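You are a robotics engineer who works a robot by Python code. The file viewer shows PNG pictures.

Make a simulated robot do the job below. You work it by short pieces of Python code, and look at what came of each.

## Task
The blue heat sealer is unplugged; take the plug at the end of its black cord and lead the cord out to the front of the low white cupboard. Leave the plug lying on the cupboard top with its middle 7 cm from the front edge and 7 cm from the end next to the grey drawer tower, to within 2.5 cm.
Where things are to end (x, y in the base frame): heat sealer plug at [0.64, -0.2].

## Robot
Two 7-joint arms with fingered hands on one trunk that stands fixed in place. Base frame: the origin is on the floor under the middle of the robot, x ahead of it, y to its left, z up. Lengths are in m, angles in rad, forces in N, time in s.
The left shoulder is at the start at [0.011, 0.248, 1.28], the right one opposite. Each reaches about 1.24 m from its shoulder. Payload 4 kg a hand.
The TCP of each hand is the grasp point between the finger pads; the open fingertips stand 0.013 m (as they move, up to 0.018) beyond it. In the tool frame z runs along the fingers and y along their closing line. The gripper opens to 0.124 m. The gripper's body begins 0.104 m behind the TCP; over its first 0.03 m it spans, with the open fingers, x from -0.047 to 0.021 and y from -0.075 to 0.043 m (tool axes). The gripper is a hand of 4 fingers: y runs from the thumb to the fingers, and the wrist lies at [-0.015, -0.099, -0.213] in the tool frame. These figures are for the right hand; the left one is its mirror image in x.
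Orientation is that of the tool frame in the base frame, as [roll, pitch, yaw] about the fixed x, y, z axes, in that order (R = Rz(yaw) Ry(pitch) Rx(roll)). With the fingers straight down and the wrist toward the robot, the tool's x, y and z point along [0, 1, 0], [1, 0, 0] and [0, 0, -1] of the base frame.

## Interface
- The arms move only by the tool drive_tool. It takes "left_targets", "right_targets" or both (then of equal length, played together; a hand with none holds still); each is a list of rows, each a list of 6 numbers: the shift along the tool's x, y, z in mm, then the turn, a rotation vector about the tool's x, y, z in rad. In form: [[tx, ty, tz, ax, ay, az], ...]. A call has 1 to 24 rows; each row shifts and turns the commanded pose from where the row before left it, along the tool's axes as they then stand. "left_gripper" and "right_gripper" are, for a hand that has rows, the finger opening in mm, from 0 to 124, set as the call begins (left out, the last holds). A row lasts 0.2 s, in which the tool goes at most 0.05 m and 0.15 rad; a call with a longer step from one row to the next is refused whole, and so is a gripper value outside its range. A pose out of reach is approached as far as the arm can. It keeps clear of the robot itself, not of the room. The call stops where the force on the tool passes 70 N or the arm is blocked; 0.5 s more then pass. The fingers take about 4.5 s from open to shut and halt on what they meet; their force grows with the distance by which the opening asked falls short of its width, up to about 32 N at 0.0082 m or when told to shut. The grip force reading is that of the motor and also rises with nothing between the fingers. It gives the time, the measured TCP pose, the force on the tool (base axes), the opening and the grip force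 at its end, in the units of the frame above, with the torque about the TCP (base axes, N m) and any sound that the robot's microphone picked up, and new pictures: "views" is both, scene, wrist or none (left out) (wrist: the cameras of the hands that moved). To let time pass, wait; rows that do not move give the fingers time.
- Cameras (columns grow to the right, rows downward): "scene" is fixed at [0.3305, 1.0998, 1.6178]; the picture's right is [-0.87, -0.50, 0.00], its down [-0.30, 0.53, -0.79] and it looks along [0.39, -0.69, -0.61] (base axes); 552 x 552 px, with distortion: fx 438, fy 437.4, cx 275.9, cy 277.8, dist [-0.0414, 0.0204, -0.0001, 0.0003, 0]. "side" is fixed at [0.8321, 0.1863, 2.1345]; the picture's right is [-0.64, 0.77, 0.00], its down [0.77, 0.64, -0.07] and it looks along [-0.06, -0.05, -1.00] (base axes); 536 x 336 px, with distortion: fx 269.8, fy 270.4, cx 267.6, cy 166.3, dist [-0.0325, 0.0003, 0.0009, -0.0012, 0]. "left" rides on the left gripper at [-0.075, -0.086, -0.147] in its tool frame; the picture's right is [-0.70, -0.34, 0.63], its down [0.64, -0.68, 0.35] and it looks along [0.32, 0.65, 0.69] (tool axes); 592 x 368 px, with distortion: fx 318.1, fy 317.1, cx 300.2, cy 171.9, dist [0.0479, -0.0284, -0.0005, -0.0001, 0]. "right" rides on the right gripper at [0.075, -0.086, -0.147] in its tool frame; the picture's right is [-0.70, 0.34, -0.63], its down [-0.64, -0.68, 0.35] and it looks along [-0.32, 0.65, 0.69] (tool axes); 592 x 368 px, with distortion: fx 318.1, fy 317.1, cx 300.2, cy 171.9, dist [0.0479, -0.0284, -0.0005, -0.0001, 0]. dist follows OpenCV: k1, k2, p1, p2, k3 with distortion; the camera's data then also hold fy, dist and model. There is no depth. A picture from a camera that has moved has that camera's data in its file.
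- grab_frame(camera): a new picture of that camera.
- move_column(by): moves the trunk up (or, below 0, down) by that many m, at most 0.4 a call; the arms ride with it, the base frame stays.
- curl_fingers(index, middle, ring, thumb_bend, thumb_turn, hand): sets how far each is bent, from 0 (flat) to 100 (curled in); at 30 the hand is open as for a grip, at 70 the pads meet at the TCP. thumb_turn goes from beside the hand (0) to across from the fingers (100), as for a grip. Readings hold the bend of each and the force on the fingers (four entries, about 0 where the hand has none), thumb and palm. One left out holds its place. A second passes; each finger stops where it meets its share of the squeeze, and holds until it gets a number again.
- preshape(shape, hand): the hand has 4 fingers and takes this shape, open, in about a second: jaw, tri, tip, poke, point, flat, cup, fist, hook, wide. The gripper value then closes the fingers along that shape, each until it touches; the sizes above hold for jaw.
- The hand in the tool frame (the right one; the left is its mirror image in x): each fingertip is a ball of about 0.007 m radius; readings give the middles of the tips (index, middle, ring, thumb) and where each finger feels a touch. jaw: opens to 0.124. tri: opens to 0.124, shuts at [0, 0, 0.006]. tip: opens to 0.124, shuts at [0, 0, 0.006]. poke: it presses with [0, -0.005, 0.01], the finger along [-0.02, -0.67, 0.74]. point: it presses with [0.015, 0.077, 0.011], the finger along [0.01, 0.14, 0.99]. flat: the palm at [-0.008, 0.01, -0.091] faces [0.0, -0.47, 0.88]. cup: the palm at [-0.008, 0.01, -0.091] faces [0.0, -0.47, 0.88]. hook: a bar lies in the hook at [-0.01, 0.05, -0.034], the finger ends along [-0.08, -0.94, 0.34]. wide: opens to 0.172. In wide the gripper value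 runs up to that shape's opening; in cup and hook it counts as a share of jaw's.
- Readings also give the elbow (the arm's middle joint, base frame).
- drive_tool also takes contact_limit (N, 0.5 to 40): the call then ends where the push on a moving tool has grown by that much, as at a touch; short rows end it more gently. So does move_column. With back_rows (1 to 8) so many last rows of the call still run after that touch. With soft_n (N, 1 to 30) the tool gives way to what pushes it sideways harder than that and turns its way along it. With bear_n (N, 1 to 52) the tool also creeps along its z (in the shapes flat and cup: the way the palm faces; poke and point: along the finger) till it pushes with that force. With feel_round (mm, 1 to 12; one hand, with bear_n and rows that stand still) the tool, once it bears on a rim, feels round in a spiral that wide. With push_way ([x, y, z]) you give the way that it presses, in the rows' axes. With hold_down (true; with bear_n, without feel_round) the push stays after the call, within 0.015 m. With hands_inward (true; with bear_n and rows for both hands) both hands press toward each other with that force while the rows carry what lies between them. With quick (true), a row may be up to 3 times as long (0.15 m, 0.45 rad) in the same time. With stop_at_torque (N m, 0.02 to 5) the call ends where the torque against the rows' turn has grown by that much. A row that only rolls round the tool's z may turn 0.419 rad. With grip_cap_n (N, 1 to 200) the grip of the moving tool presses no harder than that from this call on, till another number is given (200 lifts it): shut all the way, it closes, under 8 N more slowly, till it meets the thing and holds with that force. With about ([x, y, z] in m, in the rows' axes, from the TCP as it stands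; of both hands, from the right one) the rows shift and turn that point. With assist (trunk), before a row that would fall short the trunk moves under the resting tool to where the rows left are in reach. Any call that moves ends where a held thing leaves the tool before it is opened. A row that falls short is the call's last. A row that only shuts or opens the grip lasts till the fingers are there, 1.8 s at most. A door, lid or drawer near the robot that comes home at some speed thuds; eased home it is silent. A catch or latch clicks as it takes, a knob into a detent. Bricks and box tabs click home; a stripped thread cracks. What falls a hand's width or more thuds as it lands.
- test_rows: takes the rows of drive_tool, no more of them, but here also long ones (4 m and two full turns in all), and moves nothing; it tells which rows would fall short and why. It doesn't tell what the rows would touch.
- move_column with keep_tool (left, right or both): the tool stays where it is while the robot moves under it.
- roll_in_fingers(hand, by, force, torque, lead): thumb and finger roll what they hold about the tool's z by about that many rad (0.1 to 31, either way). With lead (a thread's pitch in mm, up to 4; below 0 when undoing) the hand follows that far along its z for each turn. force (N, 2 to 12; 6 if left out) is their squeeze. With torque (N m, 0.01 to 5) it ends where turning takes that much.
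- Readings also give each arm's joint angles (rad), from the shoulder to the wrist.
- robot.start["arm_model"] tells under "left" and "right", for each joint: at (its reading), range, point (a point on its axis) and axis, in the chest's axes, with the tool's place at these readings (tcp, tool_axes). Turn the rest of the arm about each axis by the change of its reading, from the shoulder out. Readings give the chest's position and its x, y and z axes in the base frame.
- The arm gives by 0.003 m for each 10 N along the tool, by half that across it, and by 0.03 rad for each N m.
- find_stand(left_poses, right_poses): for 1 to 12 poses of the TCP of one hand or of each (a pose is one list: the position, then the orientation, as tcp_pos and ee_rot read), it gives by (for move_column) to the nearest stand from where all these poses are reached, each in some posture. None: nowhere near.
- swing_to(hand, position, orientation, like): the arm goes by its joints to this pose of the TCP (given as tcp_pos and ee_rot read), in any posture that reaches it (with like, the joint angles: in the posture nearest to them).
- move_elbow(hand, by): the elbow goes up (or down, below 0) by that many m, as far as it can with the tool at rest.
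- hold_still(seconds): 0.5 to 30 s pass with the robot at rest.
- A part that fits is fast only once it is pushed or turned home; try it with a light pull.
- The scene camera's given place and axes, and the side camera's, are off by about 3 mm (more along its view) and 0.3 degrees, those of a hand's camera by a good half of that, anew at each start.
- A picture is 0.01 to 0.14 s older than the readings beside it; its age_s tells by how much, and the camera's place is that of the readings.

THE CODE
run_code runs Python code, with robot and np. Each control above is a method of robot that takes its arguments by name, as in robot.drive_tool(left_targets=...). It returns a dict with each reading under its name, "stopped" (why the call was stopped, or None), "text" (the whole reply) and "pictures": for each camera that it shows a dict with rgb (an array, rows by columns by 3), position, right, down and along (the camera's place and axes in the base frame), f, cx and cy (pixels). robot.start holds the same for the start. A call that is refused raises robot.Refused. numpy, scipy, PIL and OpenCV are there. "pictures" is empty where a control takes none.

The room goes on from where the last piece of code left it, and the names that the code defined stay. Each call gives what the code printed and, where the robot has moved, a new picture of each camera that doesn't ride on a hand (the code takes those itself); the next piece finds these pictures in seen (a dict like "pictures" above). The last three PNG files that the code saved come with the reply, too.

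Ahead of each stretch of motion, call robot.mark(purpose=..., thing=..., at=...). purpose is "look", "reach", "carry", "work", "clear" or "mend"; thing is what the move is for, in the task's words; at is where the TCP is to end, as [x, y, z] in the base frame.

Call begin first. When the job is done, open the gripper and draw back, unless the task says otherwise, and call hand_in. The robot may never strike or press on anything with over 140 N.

Request:
begin()

```text
The code runs in /workdir/runs/start0.
time_s: 0.0
left_tcp_pos: [0.8995, 0.0933, 1.0847]
left_ee_rot: [-3.14, -0.001, 1.571]
left_force: [0.0, 0.5, -1.3]
left_ft_torque: [-0.03, -0.02, -0.05]
left_grip_width: 0.1238
left_grip_force: 0.2
left_shape: jaw
left_bend: [30.0, 30.0, 30.0, 30.0, 98.0]
left_finger forces: [0.0, 0.0, 0.1, 0.0, 0.1, 0.1]
left_fingertips: [[-0.0083, 0.0693, 0.0047], [0.0092, 0.0689, 0.0052], [0.026, 0.0705, -0.0001], [0.0003, -0.0692, 0.0008]]
left_joint angles: [1.021, 0.208, -0.555, 1.454, 0.363, -1.667, 0.515]
left_elbow: [0.4629, 0.3356, 1.0361]
right_tcp_pos: [0.5794, -0.4454, 1.0839]
right_ee_rot: [-3.141, 0.0, 1.572]
right_force: [-0.4, 0.2, -0.3]
right_ft_torque: [0.0, 0.0, 0.01]
right_grip_width: 0.1239
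right_grip_force: 0.0
right_shape: jaw
right_bend: [30.0, 30.0, 30.0, 30.0, 98.0]
right_finger forces: [0.0, 0.0, 0.0, 0.1, 0.0, 0.0]
right_fingertips: [[0.0074, 0.0689, 0.0052], [-0.0089, 0.0693, 0.0052], [-0.0258, 0.0702, -0.0005], [-0.0003, -0.0683, 0.0013]]
right_joint angles: [0.377, 0.913, 0.024, 2.227, 0.888, -1.73, 0.496]
right_elbow: [0.1585, -0.6579, 0.9987]
trunk travel left (down, up): [-0.435, 0.043]
chest position: [-0.0233, -0.0041, 1.2791]
chest axes: [[1.0, 0.0, -0.0098], [0.0, 1.0, 0.0026], [0.0098, -0.0026, 0.9999]]
at 0 s; pictures: scene, side
```

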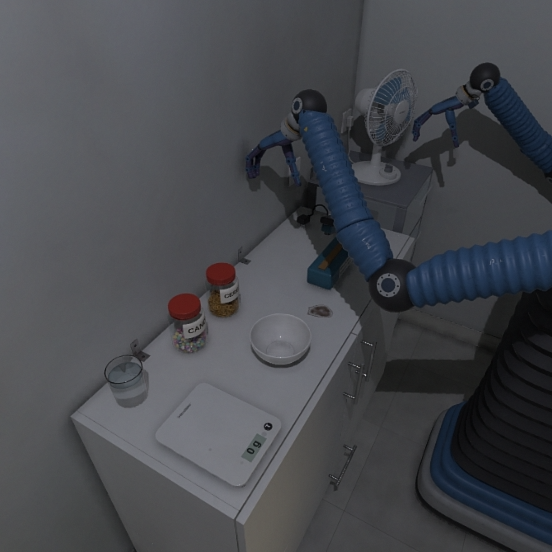

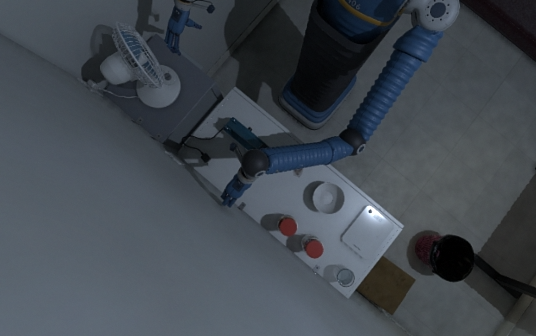

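```python
from PIL import Image
import cv2
print(robot.start.keys())
print(robot.start['arm_model'])
P={}
for c in ['scene','side','left','right']:
    r=robot.grab_frame(camera=c)
    P[c]=r['pictures'][c]
    print(c,{k:v for k,v in P[c].items() if k!='rgb'})
def save(p,name,box=None,s=3,gamma=0.7):
    im=p['rgb'] if isinstance(p,dict) else p
    if box: im=im[box[1]:box[3],box[0]:box[2]]
    im=(255*(im/255.)**gamma).astype(np.uint8)
    im=cv2.resize(im,None,fx=s,fy=s,interpolation=cv2.INTER_CUBIC)
    Image.fromarray(im).save(name)
save(P['scene'],'a.png',(260,140,440,320),5)
save(P['side'],'b.png',(150,70,300,220),6)
save(P['left'],'c.png',None,2)
```

```text
dict_keys(['stopped', 'text', 'time_s', 'left_tcp_pos', 'left_ee_rot', 'left_force', 'left_ft_torque', 'left_grip_width', 'left_grip_force', 'left_shape', 'left_bend', 'left_finger forces', 'left_fingertips', 'left_joint angles', 'left_elbow', 'right_tcp_pos', 'right_ee_rot', 'right_force', 'right_ft_torque', 'right_grip_width', 'right_grip_force', 'right_shape', 'right_bend', 'right_finger forces', 'right_fingertips', 'right_joint angles', 'right_elbow', 'trunk travel left (down, up)', 'chest position', 'chest axes', 'pictures', 'arm_model'])
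{'left': {'at': [1.02154, 0.20752, -0.55571, 1.45438, 0.36338, -1.66661, 0.51452], 'range': [[-1.15192, 2.96706], [-0.40143, 2.56563], [-2.56563, 2.56563], [0.03491, 2.51327], [-2.86234, 2.86234], [-2.00713, 2.00713], [-3.00197, 3.00197]], 'point': [[0.0342, 0.1661, 0.0016], [0.0342, 0.2514, 0.0014], [0.1648, 0.2833, -0.0778], [0.4889, 0.339, -0.238], [0.6133, 0.2738, -0.1659], [0.8179, 0.1148, 0.0325], [0.8515, 0.1146, -0.011]], 'axis': [[0.0, -1.0, 0.0026], [0.5182, 0.0022, 0.8552], [-0.8369, -0.2046, 0.5076], [-0.1237, -0.8327, -0.5397], [-0.6268, 0.4872, -0.6081], [-0.389, -0.8718, -0.2976], [-0.612, 0.0032, 0.7908]], 'slides': [False, False, False, False, False, False, False], 'tcp': [0.9197, 0.0989, -0.1793], 'tool_axes': [[-0.0002, 1.0, -0.0042], [0.9999, 0.0003, 0.0128], [0.0128, -0.0042, -0.9999]]}, 'right': {'at': [0.37612, 0.91228, 0.02531, 2.22669, 0.88855, -1.7291, 0.49532], 'range': [[-1.15192, 2.96706], [-0.40143, 2.56563], [-2.56563, 2.56563], [0.03491, 2.51327], [-2.86234, 2.86234], [-2.00713, 2.00713], [-3.00197, 3.00197]], 'point': [[0.0342, -0.1594, 0.0025], [0.0342, -0.2447, 0.0027], [0.0697, -0.3683, -0.0856], [0.1861, -0.6573, -0.2774], [0.304, -0.6081, -0.1846], [0.4968, -0.4541, 0.029], [0.5305, -0.4543, -0.0145]], 'axis': [[0.0, -1.0, 0.0026], [-0.9284, -0.0009, -0.3715], [0.2273, -0.7924, -0.5661], [-0.3173, -0.6098, 0.7263], [0.591, 0.4718, 0.6543], [0.3757, -0.8788, 0.2944], [0.6119, -0.0034, -0.791]], 'slides': [False, False, False, False, False, False, False], 'tcp': [0.5986, -0.44, -0.183], 'tool_axes': [[0.0004, 1.0, -0.004], [0.9999, -0.0003, 0.0126], [0.0126, -0.004, -0.9999]]}}
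scene {'position': array([0.3305, 1.0998, 1.6178]), 'right': array([-0.8685, -0.4957,  0.    ]), 'down': array([-0.3011,  0.5274, -0.7944]), 'along': array([ 0.3938, -0.69  , -0.6073]), 'f': 438.0, 'cx': 275.9, 'cy': 277.8, 'fy': 437.4, 'dist': array([-0.0414,  0.0204, -0.0001,  0.0003,  0.    ]), 'model': 'radial', 'age_s': 0.107}
side {'position': array([0.8321, 0.1863, 2.1345]), 'right': array([-0.6413,  0.7673,  0.    ]), 'down': array([ 0.7652,  0.6396, -0.0732]), 'along': array([-0.0562, -0.0469, -0.9973]), 'f': 269.8, 'cx': 267.6, 'cy': 166.3, 'fy': 270.4, 'dist': array([-0.0325,  0.0003,  0.0009, -0.0012,  0.    ]), 'model': 'radial', 'age_s': 0.086}
left {'position': array([0.8143, 0.0169, 1.2313]), 'right': array([-0.3378, -0.6957, -0.6339]), 'down': array([-0.6811,  0.6455, -0.3455]), 'along': array([ 0.6495,  0.3152, -0.6919]), 'f': 318.1, 'cx': 300.2, 'cy': 171.9, 'fy': 317.1, 'dist': array([ 0.0479, -0.0284, -0.0005, -0.0001,  0.    ]), 'model': 'radial', 'age_s': 0.108}
right {'position': array([ 0.4938, -0.3706,  1.2297]), 'right': array([ 0.339 , -0.6961,  0.6329]), 'down': array([-0.6818, -0.6453, -0.3446]), 'along': array([ 0.6483, -0.3147, -0.6933]), 'f': 318.1, 'cx': 300.2, 'cy': 171.9, 'fy': 317.1, 'dist': array([ 0.0479, -0.0284, -0.0005, -0.0001,  0.    ]), 'model': 'radial', 'age_s': 0.085}
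at 0 s; pictures: a.png, b.png, c.png
```

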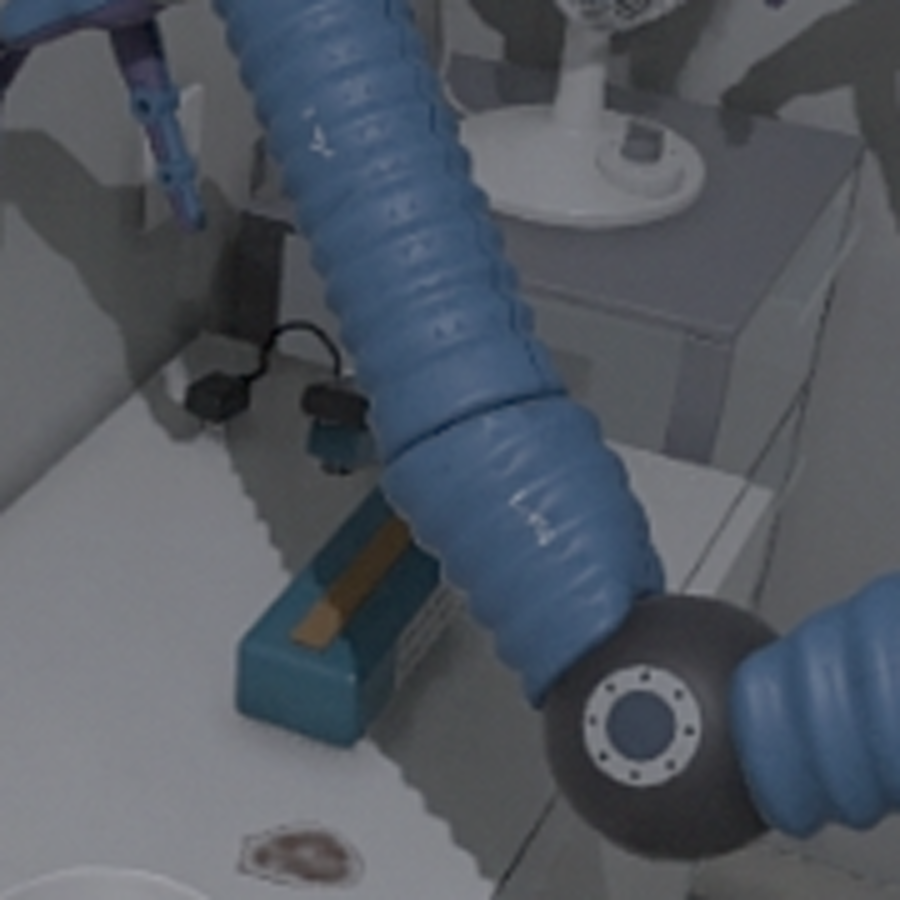

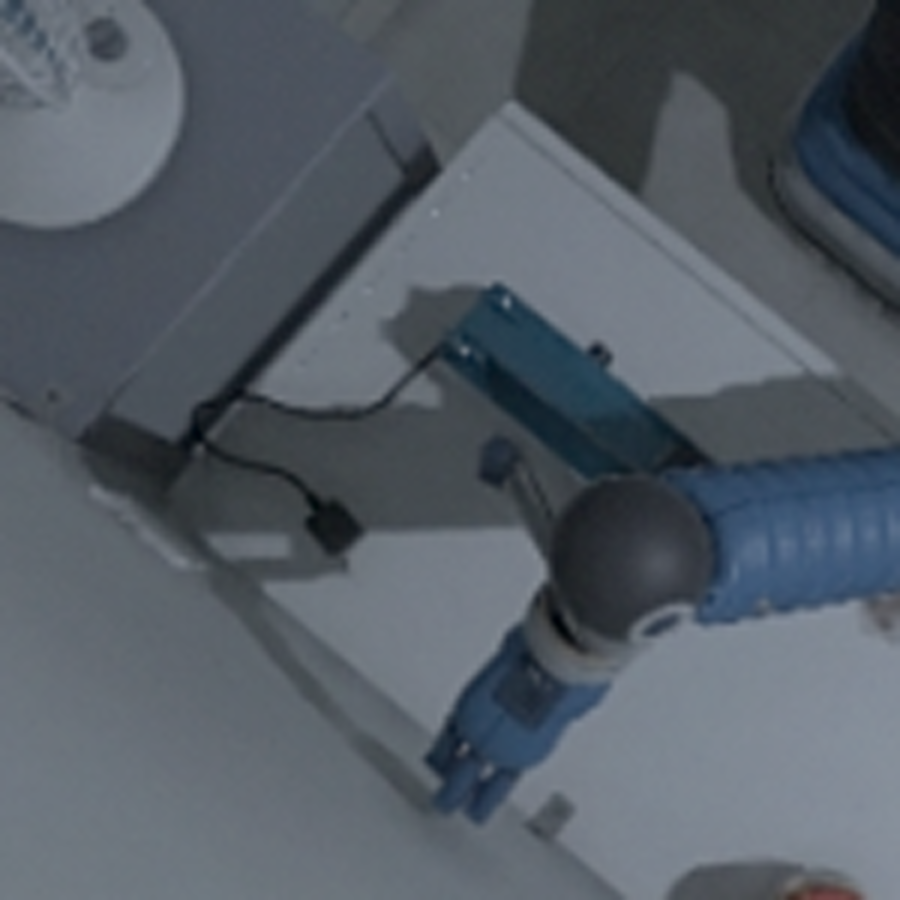

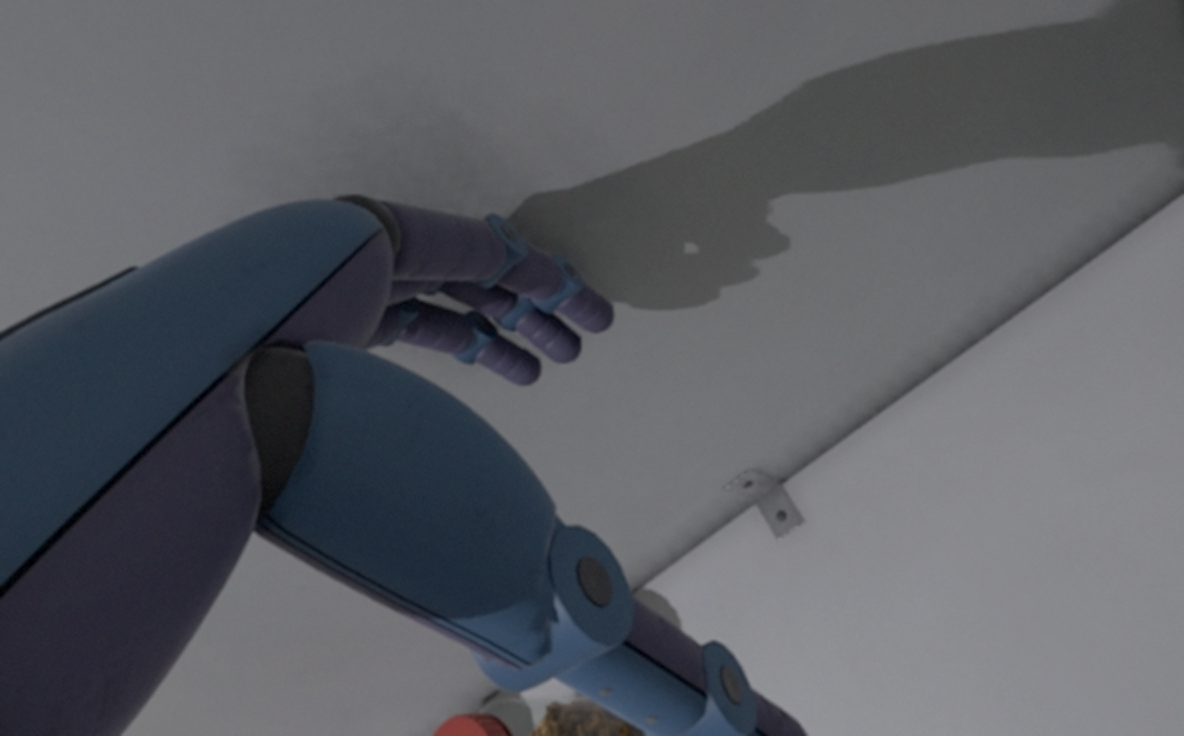

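```python
def ray(p,u,v):
    K=np.array([[p['f'],0,p['cx']],[0,p['fy'],p['cy']],[0,0,1]])
    x,y=cv2.undistortPoints(np.array([[[u,v]]],float),K,np.array(p['dist']))[0,0]
    d=np.array(p['right'])*x+np.array(p['down'])*y+np.array(p['along'])
    return np.array(p['position']),d/np.linalg.norm(d)
def atz(p,u,v,z):
    o,d=ray(p,u,v); return o+d*(z-o[2])/d[2]
def tri(*obs):
    A=np.zeros((3,3));b=np.zeros(3);rs=[]
    for p,u,v in obs:
        o,d=ray(p,u,v);M=np.eye(3)-np.outer(d,d);A+=M;b+=M@o;rs.append((o,M))
    X=np.linalg.solve(A,b)
    return X.round(4),[round(float(np.linalg.norm(M@(X-o))),4) for o,M in rs]
def proj(p,X):
    X=np.atleast_2d(X).astype(float)
    R=np.array([p['right'],p['down'],p['along']])
    Xc=(X-np.array(p['position']))@R.T
    K=np.array([[p['f'],0,p['cx']],[0,p['fy'],p['cy']],[0,0,1]])
    return cv2.projectPoints(Xc,np.zeros(3),np.zeros(3),K,np.array(p['dist']))[0][:,0]
def uc(box,s,u,v): return box[0]+(u+.5)/s-.5, box[1]+(v+.5)/s-.5
A=lambda u,v:(P['scene'],*uc((260,140),5,u,v))
B=lambda u,v:(P['side'],*uc((150,70),6,u,v))
print('corner',tri(A(775,490),B(512,100)))
print('plug',tri(A(218,397),B(334,528)))
print('corner near',tri((P['scene'],243,524),(P['side'],403,226)))
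print('corner back',tri((P['scene'],71,416),(P['side'],348,298)))
print('tower',tri(A(728,335),B(392,72)))
print('cord top',tri(A(300,325),B(200,412)))
save(P['right'],'c.png',None,2)
save(P['side'],'b.png',(170,120,230,180),15)
save(P['scene'],'a.png',(285,190,345,250),15)
```

```text
corner (array([ 0.5518, -0.2635,  0.8055]), [0.0, 0.0])
plug (array([ 0.9208, -0.1322,  0.8396]), [0.001, 0.001])
corner near (array([0.5536, 0.8269, 0.7967]), [0.0004, 0.0004])
corner back (array([0.9963, 0.829 , 0.8067]), [0.0016, 0.0016])
tower (array([ 0.6143, -0.3249,  0.8822]), [0.0027, 0.0027])
cord top (array([ 0.9224, -0.2803,  0.8287]), [0.0037, 0.0037])
at 0 s; pictures: c.png, b.png, a.png
```

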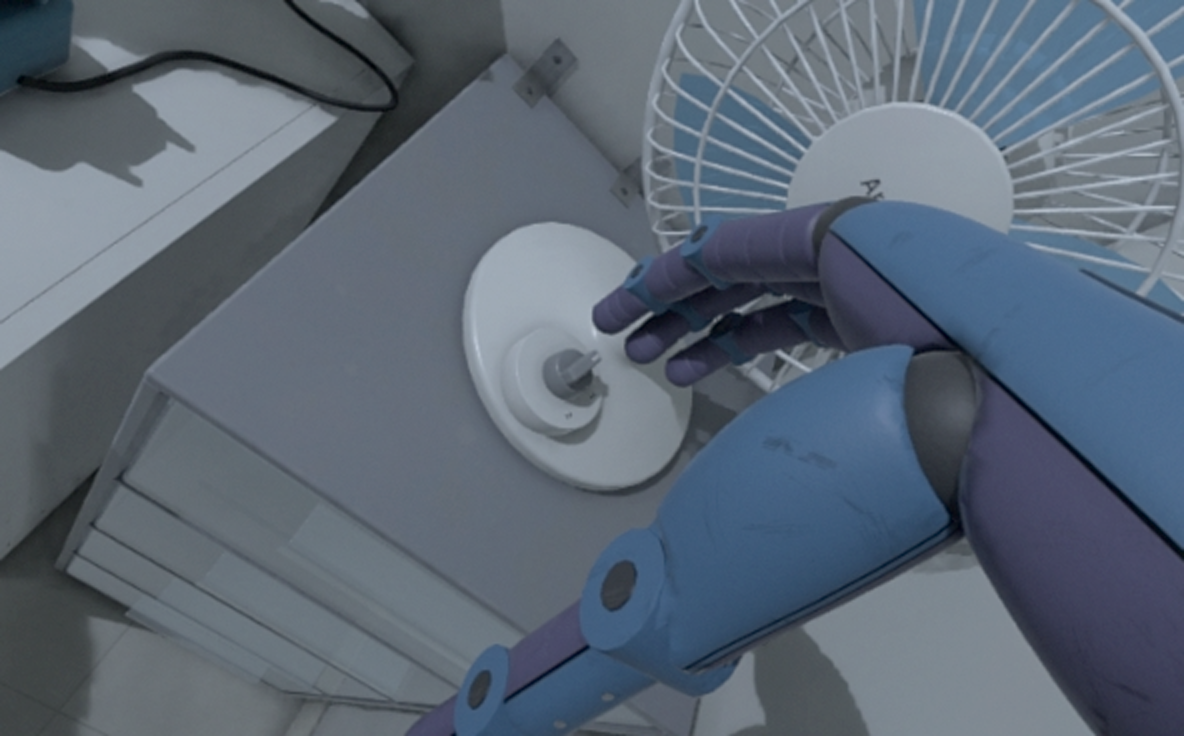

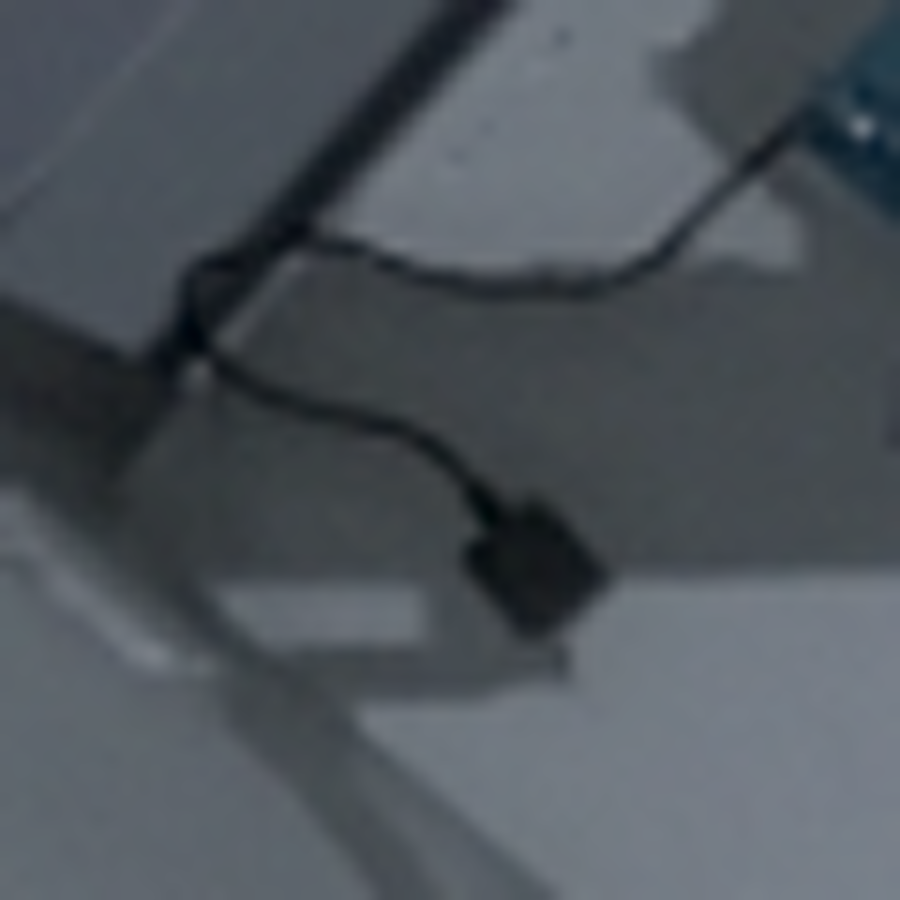

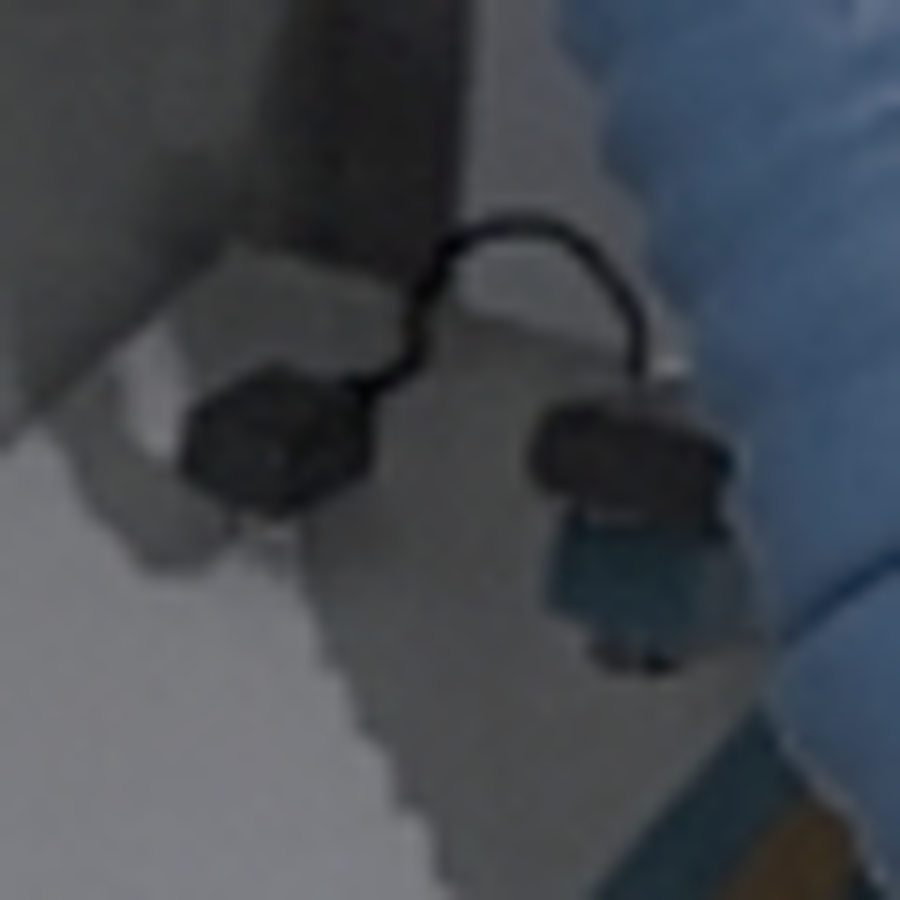

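```python
def avg(c,n=12):
    ims=[]
    for i in range(n):
        r=robot.grab_frame(camera=c); p=r['pictures'][c]; ims.append(p['rgb'].astype(float))
    p=dict(p);p['rgb']=np.mean(ims,0); print(c,np.std(ims,0).mean(), r.get('time_s')); return p
for c in ['scene','side','right']: P[c]=avg(c)
def rect(p,z,xr,yr,res,name,gamma=0.6,step=0.05):
    xs=np.arange(xr[1],xr[0],-res);ys=np.arange(yr[1],yr[0],-res)
    Y,X=np.meshgrid(ys,xs)
    uv=proj(p,np.c_[X.ravel(),Y.ravel(),np.full(X.size,z)]).reshape(*X.shape,2).astype(np.float32)
    im=cv2.remap(p['rgb'].astype(np.float32),uv[...,0],uv[...,1],cv2.INTER_CUBIC)
    im=(255*(np.clip(im,0,255)/255)**gamma).astype(np.uint8).copy()
    for x in np.arange(np.ceil(xr[0]/step)*step,xr[1],step):
        r=int((xr[1]-x)/res);cv2.line(im,(0,r),(12,r),(255,255,0));cv2.putText(im,'%.2f'%x,(14,r+4),0,.4,(255,255,0))
        for y in np.arange(np.ceil(yr[0]/step)*step,yr[1],step):
            c=int((yr[1]-y)/res);cv2.circle(im,(c,r),1,(255,255,0),-1);cv2.putText(im,'%.2f'%y,(c-16,12),0,.4,(255,255,0))
    Image.fromarray(im).save(name)
rect(P['side'],0.803,(0.5,1.05),(-0.4,0.2),0.0006,'c.png')
rect(P['side'],0.845,(0.84,1.0),(-0.22,-0.06),0.0002,'b.png',step=0.02,gamma=0.5)
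save(P['scene']['rgb']*1.0,'a.png',(290,205,320,235),30,gamma=0.45)
```

```text
scene 0.7465501135059729 None
side 0.7506688083740227 None
right 3.1755431931748634 None
at 0 s; pictures: c.png, b.png, a.png
```

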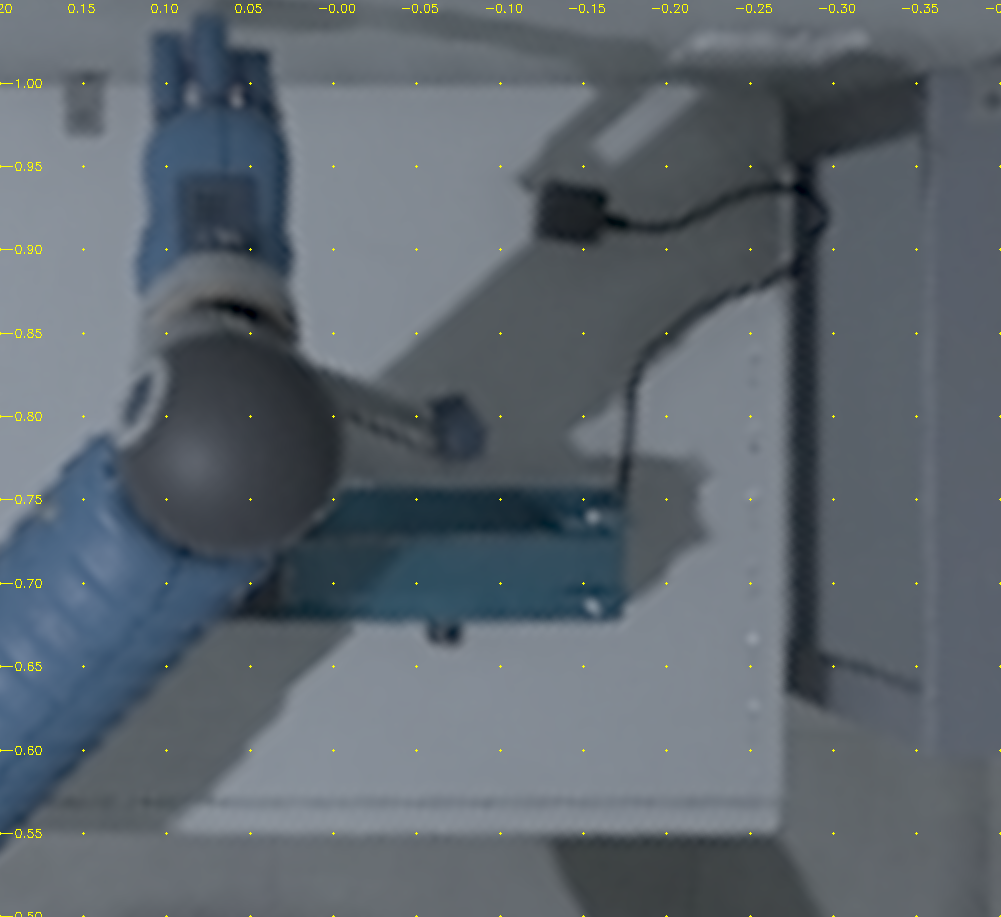

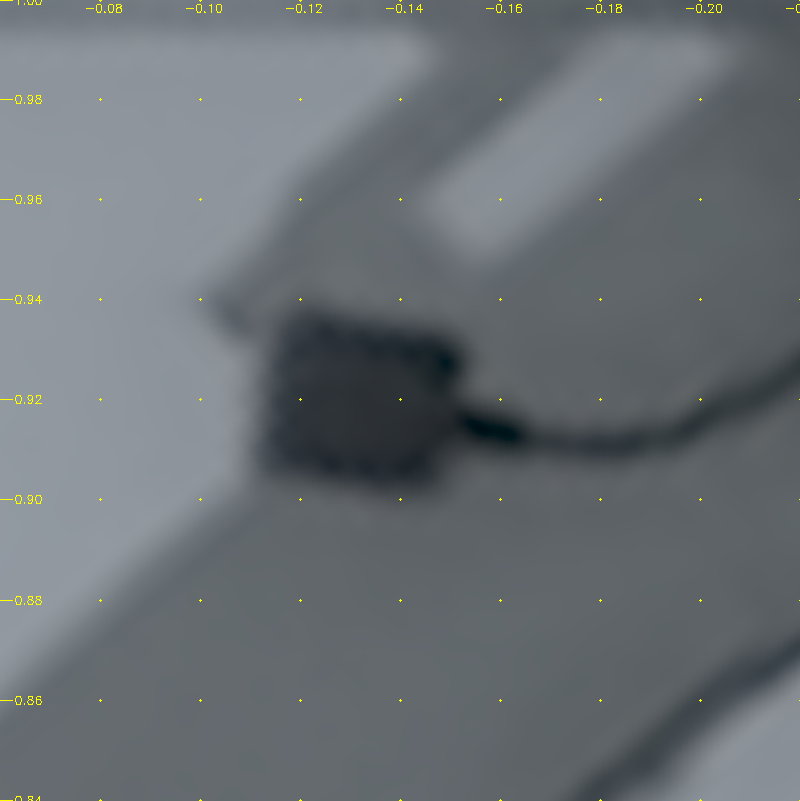

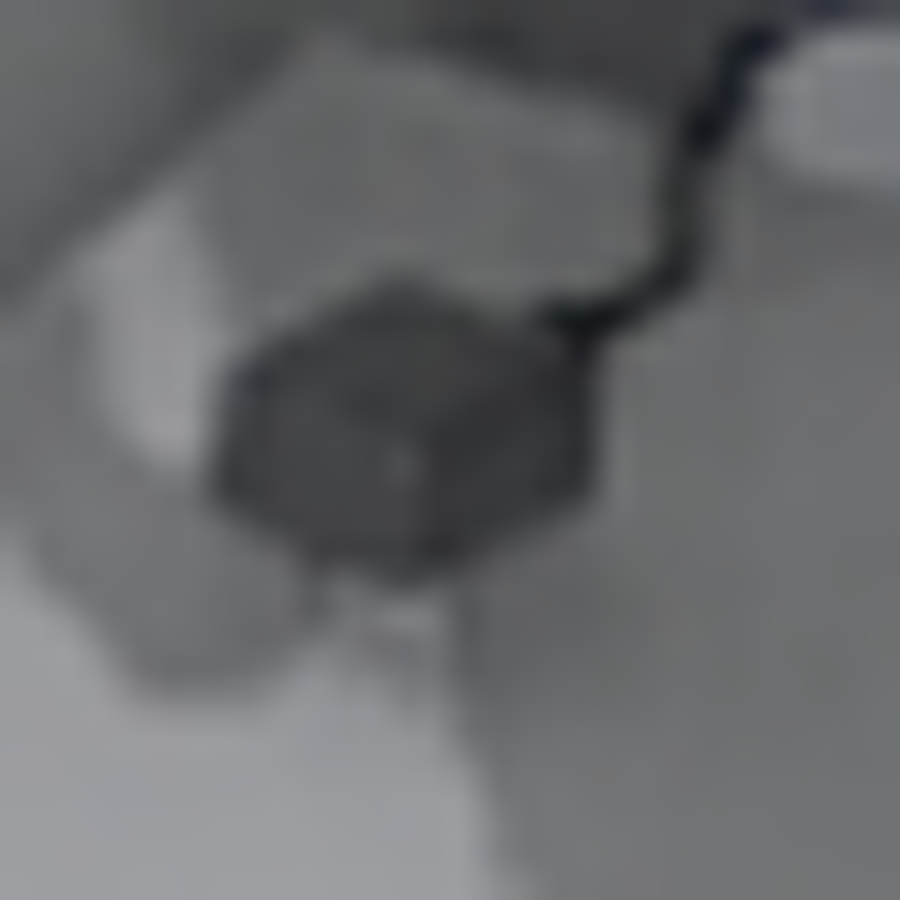

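```python
from scipy.spatial.transform import Rotation as Rot
from scipy.interpolate import splprep, splev
C=lambda u,v:(P['right'],*uc((0,0),2,u,v))
S15=lambda u,v:(P['side'],*uc((170,120),15,u,v))
cs=np.array([(810,122),(740,180),(660,258),(590,288),(500,287),(400,265),(310,238),(240,252),(195,278),(190,330),(240,380),(320,412),(410,432),(480,495)],float)
cr=np.array([(18,80),(60,87),(110,78),(170,56),(210,57),(270,78),(330,101),(380,108),(396,98),(380,72),(330,37),(287,0)],float)
def dense(a,n=300):
    t,_=splprep(a.T,s=0);return np.array(splev(np.linspace(0,1,n),t)).T
csd=dense(cs)
for q in cr:
    res=[tri(C(*q),S15(*s)) for s in csd]
    res=[r for r in res if 0.785<r[0][2]<0.86]
    print(q,min(res,key=lambda r:r[1][0]))
print('tower corner',tri(C(147,372),B(392,72),A(728,335)))
print('cupboard back corner',tri(C(414,63),(P['scene'],*uc((285,190),15,235,245))))
# lever handle (x about 0.72)
o,d=ray(*(P['scene'],*uc((285,190),15,630,450)));print('handle',o+d*(0.72-o[0])/d[0])
for n,uv in dict(fl=(352,745),bl=(238,712)).items(): print(n,atz(*A(*uv),0.803))
o,d=ray(*A(358,680));print('base top',o+d*(0.68-o[0])/d[0])
save(P['side'],'b.png',(80,0,230,130),6)
save(P['scene'],'a.png',(270,50,450,230),5)
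```

```text
[18. 80.] (array([ 0.7401, -0.1607,  0.8055]), [0.0129, 0.0129])
[60. 87.] (array([ 0.7474, -0.1674,  0.803 ]), [0.0035, 0.0035])
[110.  78.] (array([ 0.7713, -0.1739,  0.8047]), [0.0001, 0.0001])
[170.  56.] (array([ 0.8158, -0.1777,  0.8043]), [0.0001, 0.0001])
[210.  57.] (array([ 0.8393, -0.1895,  0.8034]), [0.0002, 0.0002])
[270.  78.] (array([ 0.8629, -0.2204,  0.803 ]), [0.0002, 0.0002])
[330. 101.] (array([ 0.88  , -0.2584,  0.8108]), [0.0002, 0.0002])
[380. 108.] (array([ 0.9072, -0.2848,  0.8158]), [0.0002, 0.0002])
[396.  98.] (array([ 0.9263, -0.2865,  0.8181]), [0.0005, 0.0005])
[380.  72.] (array([ 0.9032, -0.2718,  0.8485]), [0.0002, 0.0002])
[330.  37.] (array([ 0.925 , -0.2225,  0.8175]), [0.0002, 0.0002])
[287.   0.] (array([ 0.9107, -0.1902,  0.8281]), [0.0, 0.0])
tower corner (array([ 0.6127, -0.3262,  0.8801]), [0.0032, 0.0015, 0.0044])
cupboard back corner (array([ 1.0006, -0.2701,  0.8024]), [0.0048, 0.0048])
handle [0.72       0.14463856 1.03216579]
fl [0.6931455  0.14034386 0.803     ]
bl [0.76621559 0.14529735 0.803     ]
base top [0.68       0.17555106 0.87951989]
at 0 s; pictures: b.png, a.png
```

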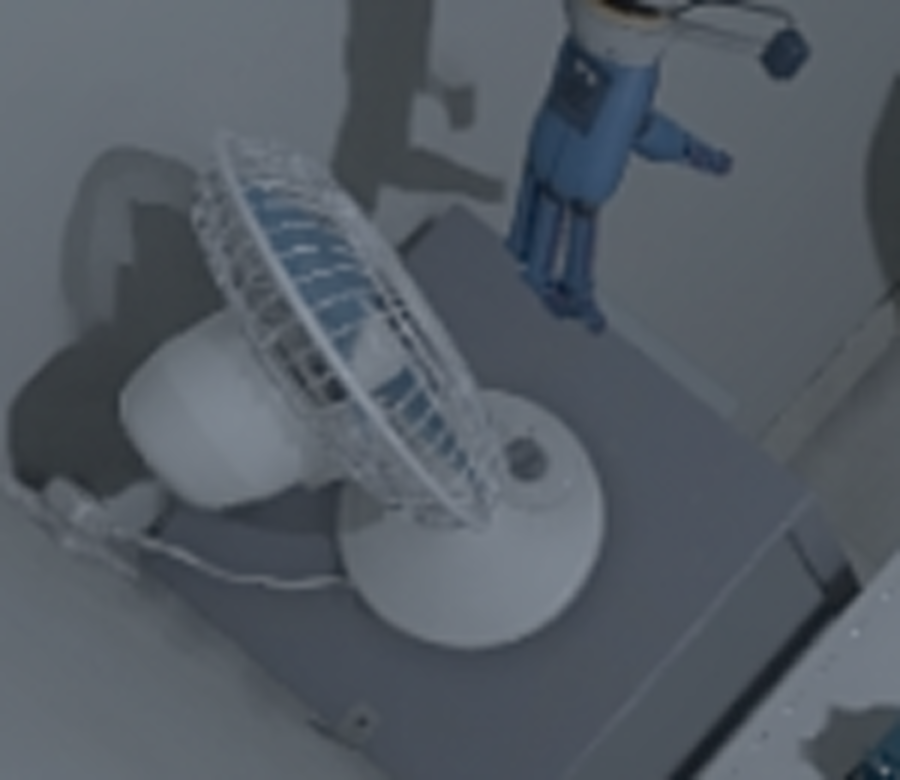

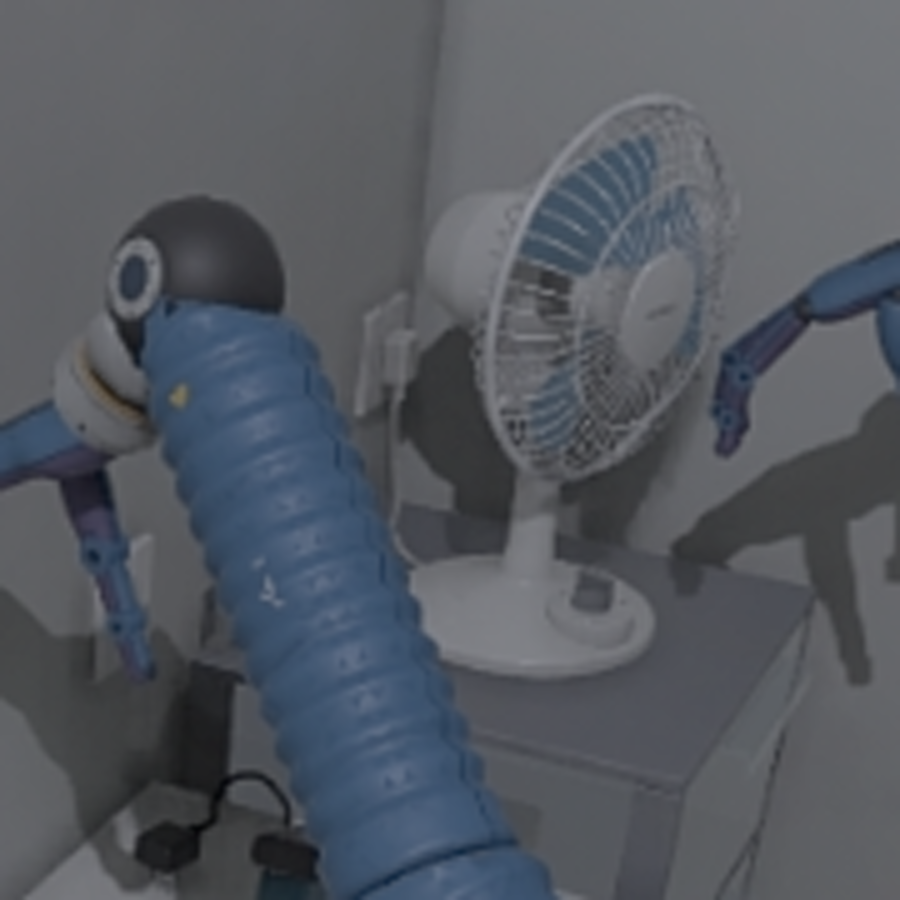

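```python
print('fan edge',tri((P['side'],*uc((80,0),6,485,525)),(P['scene'],*uc((270,50),5,495,320))))
from scipy.interpolate import PchipInterpolator, CubicSpline
from scipy.spatial.transform import Slerp
last=robot.start
R0=np.array([[0,1,0],[1,0,0],[0,0,-1]],float).T
def Rh(head,tilt=0):
    return Rot.from_euler('z',head,degrees=True).as_matrix()@R0@Rot.from_euler('x',tilt,degrees=True).as_matrix()
def pose(r=None):
    r=r or last
    return np.array(r['right_tcp_pos']),Rot.from_euler('xyz',r['right_ee_rot']).as_matrix()
def plan(pts,Rend,n,ease=True):
    p0,Rs=pose()
    W=np.vstack([p0]+[np.array(q,float) for q in pts])
    s=np.r_[0,np.cumsum(np.linalg.norm(np.diff(W,axis=0),axis=1))];s/=s[-1]
    f=CubicSpline(s,W,bc_type='natural')
    t=np.linspace(0,1,n+1)
    if ease: t=0.45*t+0.55*(3*t**2-2*t**3)
    Ps=f(t);Rr=Slerp([0,1],Rot.from_matrix([Rs,Rend]))(t).as_matrix()
    rows=[list(np.r_[Rr[i].T@(Ps[i+1]-Ps[i])*1000,Rot.from_matrix(Rr[i].T@Rr[i+1]).as_rotvec()]) for i in range(n)]
    return [[float(x) for x in r] for r in rows],Ps
def show(r):
    print('stopped',r['stopped'])
    for k in r:
        if k.startswith('right') or k in('time_s','chest position') or 'sound' in k: print(k,r[k])
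rows,Ps=plan([(0.635,-0.29,1.06),(0.77,-0.175,1.0),(0.895,-0.135,0.915)],Rh(-9),18)
print(Ps.round(3));print(max(np.linalg.norm(r[:3]) for r in rows))
print(robot.test_rows(right_targets=rows+[[0,24,80,0,0,0]])['text'])
```

```text
fan edge (array([ 0.8041, -0.3523,  1.1688]), [0.0028, 0.0028])
[[ 0.579 -0.445  1.084]
 [ 0.583 -0.43   1.082]
 [ 0.588 -0.411  1.08 ]
 [ 0.594 -0.387  1.077]
 [ 0.602 -0.361  1.073]
 [ 0.613 -0.333  1.069]
 [ 0.626 -0.305  1.063]
 [ 0.644 -0.276  1.056]
 [ 0.666 -0.25   1.048]
 [ 0.692 -0.226  1.038]
 [ 0.719 -0.204  1.026]
 [ 0.748 -0.187  1.012]
 [ 0.776 -0.172  0.997]
 [ 0.802 -0.161  0.981]
 [ 0.826 -0.153  0.965]
 [ 0.848 -0.147  0.949]
 [ 0.867 -0.142  0.936]
 [ 0.883 -0.138  0.924]
 [ 0.895 -0.135  0.915]]
36.863929120285825
every row is in reach
right fingertips at the last pose, as now bent (base frame): [[0.986, -0.141, 0.831], [0.984, -0.158, 0.831], [0.982, -0.175, 0.836], [0.849, -0.127, 0.835]]
at 0 s; pictures: scene, side
```

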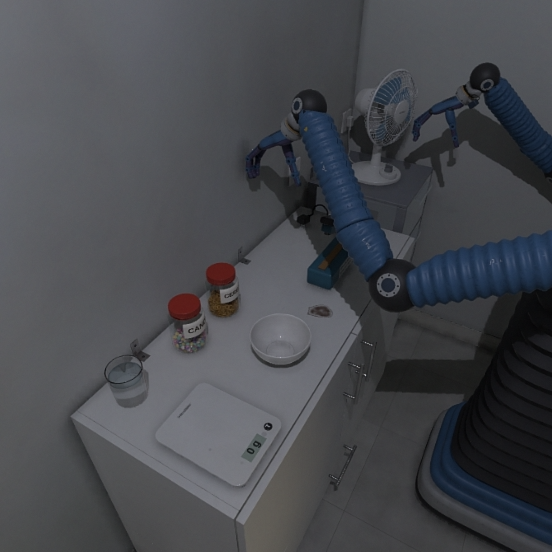

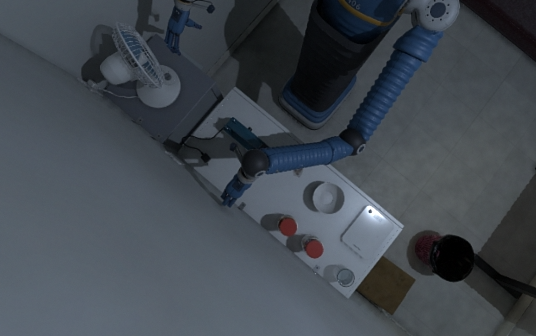

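```python
robot.mark(purpose='reach',thing='heat sealer plug',at=[0.92,-0.132,0.838])
last=robot.drive_tool(right_targets=rows,right_gripper=62,views='wrist')
show(last)
W1=avg('right',8)
save(W1,'a.png',None,2)
u,v=proj(W1,[0.92,-0.132,0.835])[0];print(u,v)
bx1=(int(u)-60,int(v)-60,int(u)+60,int(v)+60);print(bx1)
save(W1,'b.png',bx1,8,0.5)
```

```text
stopped None
time_s 4.1
right_tcp_pos [0.8948, -0.1366, 0.9134]
right_ee_rot [-3.137, 0.001, 1.414]
right_force [-0.2, -0.2, 0.1]
right_ft_torque [-0.02, 0.01, 0.03]
right_grip_width 0.0612
right_grip_force 0.0
right_shape jaw
right_bend [50.0, 50.0, 50.0, 50.0, 100.0]
right_finger forces [0.0, 0.0, 0.1, 0.0, 0.0, 0.0]
right_fingertips [[0.0079, 0.0381, 0.0053], [-0.0089, 0.0384, 0.0043], [-0.0256, 0.0389, -0.0006], [0.0008, -0.0388, 0.006]]
right_joint angles [0.857, 0.305, -0.661, 1.447, 0.293, -1.492, 0.716]
right_elbow [0.4082, -0.3827, 0.9721]
right joints allow a turn about the tool's z of [1.571, -3.491]
chest position [-0.0212, 0.0002, 1.2789]
right 2.9293757205509268 None
224.36709829907335 231.16070856700435
(164, 171, 284, 291)
at 4 s; pictures: scene, side, a.png, b.png
```

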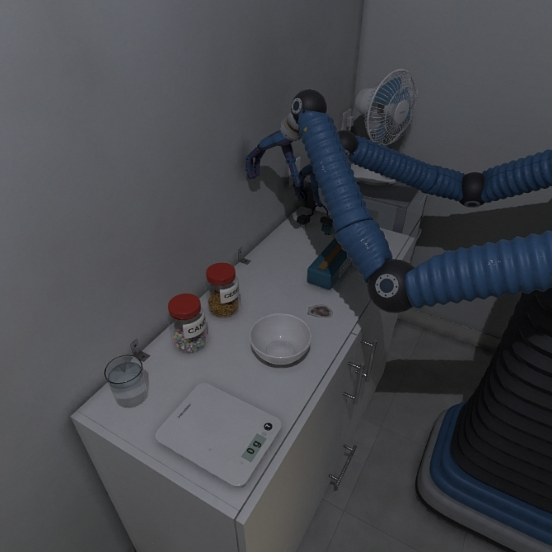

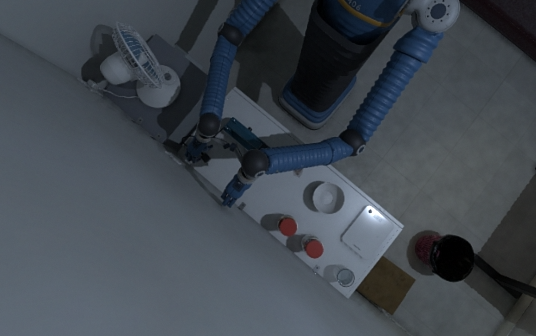

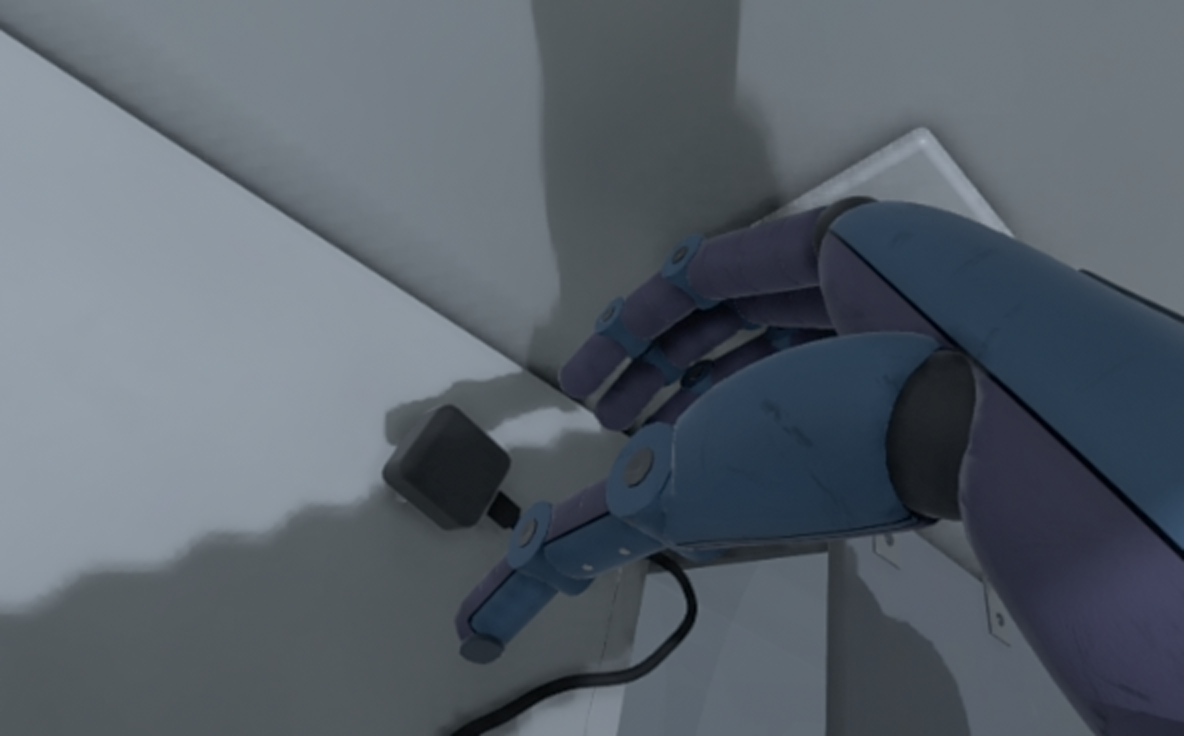

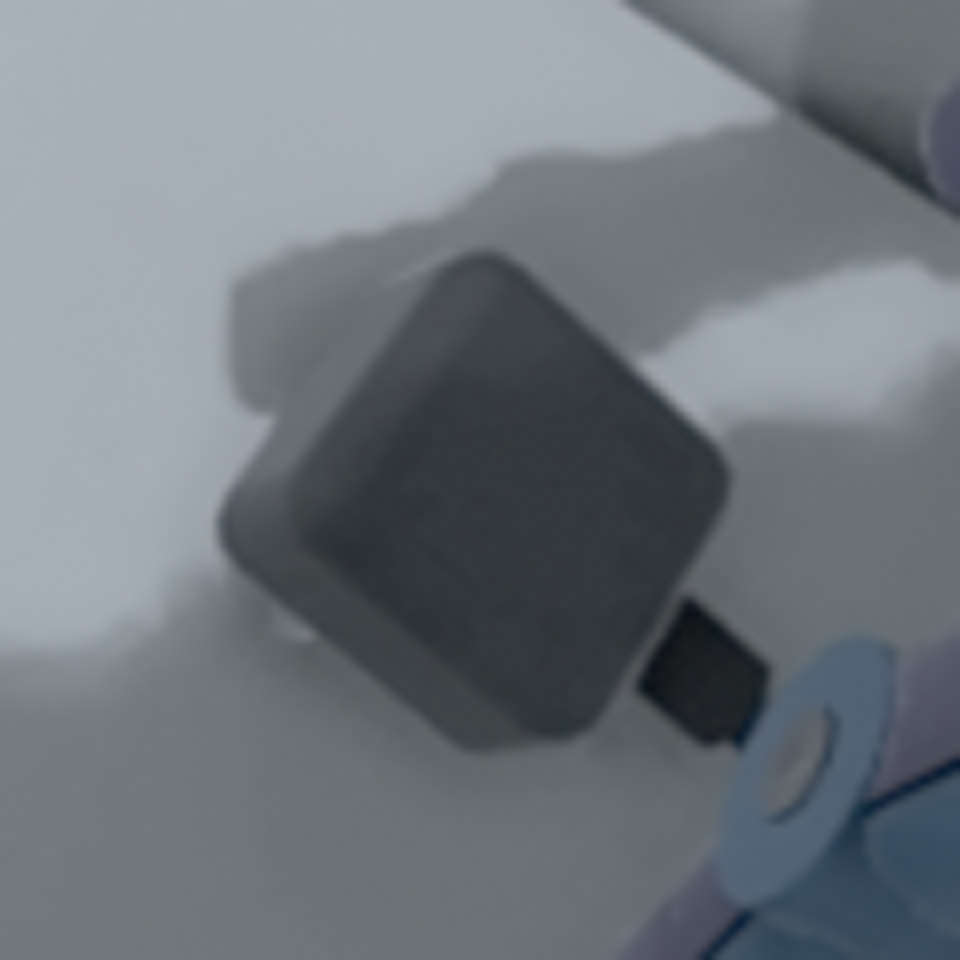

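```python
from scipy.optimize import least_squares
import itertools
silW=np.array([uc(bx1,8,*q) for q in [(480,248),(515,258),(718,440),(733,480),(722,520),(600,718),(565,742),(480,754),(450,745),(232,560),(218,520),(230,488),(340,335),(450,260)]])
silS=np.array([uc((290,205),30,*q) for q in [(400,272),(590,350),(600,490),(410,592),(208,495),(228,375)]])
silD=proj(P['side'],[[1.0-v*0.0002,-0.06-u*0.0002,0.845] for u,v in [(290,305),(462,342),(438,492),(255,475),(270,340)]])
ang=np.linspace(0,2*np.pi,36,endpoint=False);D=np.c_[np.cos(ang),np.sin(ang)]
sg=np.array(list(itertools.product([-1,1],repeat=3)))
def boxpts(x,r=0.004): return x[:3]+(sg*(x[6:9]/2-r))@Rot.from_euler('xyz',x[3:6]).as_matrix().T
def resid(x):
    out=[]
    for i,(p,s,w) in enumerate([(W1,silW,1.5),(P['scene'],silS,1.5),(P['side'],silD,1.5)]):
        uv=proj(p,boxpts(x))+x[9+2*i:11+2*i]
        rp=0.004*p['f']/np.dot(x[:3]-p['position'],p['along'])
        out+=list(w*((uv@D.T).max(0)+rp-(s@D.T).max(0)))
    return np.r_[out,x[9:]/np.array([1.5,1.5,1.5,1.5,1,1])]
for r0 in [0,0.3,-0.2]:
    f=least_squares(resid,np.r_[0.92,-0.132,0.835,r0,0,-0.15,0.034,0.034,0.022,np.zeros(6)],x_scale=np.r_[[.001]*3,[.03]*3,[.001]*3,[1]*6])
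    print(round(f.cost,2),f.x[:3].round(4),np.degrees(f.x[3:6]).round(1),f.x[6:9].round(4),f.x[9:].round(1))
print('pin tip',atz(W1,*uc(bx1,8,300,635),0.803))
print('back edge',atz(W1,0,15,0.803),atz(W1,260,183,0.803))
p0,R=pose()
print(proj(W1,p0+np.array(last['right_fingertips'])@R.T)*2)
save(avg('scene',6),'a.png',(275,160,355,240),11,0.5)
```

```text
6.47 [ 0.9158 -0.13    0.8419] [  4.    1.2 -11.6] [0.0329 0.036  0.0219] [-0.2  0.4 -1.3 -0.1 -0.8  0.3]
6.47 [ 0.9158 -0.13    0.8419] [  4.    1.2 -11.6] [0.0329 0.036  0.0219] [-0.2  0.4 -1.3 -0.1 -0.8  0.3]
6.55 [ 0.9158 -0.13    0.8418] [  3.8   1.1 -11.4] [0.033  0.036  0.0218] [-0.2  0.4 -1.3 -0.1 -0.8  0.3]
pin tip [ 0.91000861 -0.13151766  0.803     ]
back edge [0.99730691 0.07375778 0.803     ] [ 0.99767269 -0.15933318  0.803     ]
[[576.93651999 381.17599486]
 [614.83217178 411.18752471]
 [659.06796259 436.49874417]
 [483.53003772 622.04862512]]
scene 0.6914262562802123 None
at 4 s; pictures: a.png
```

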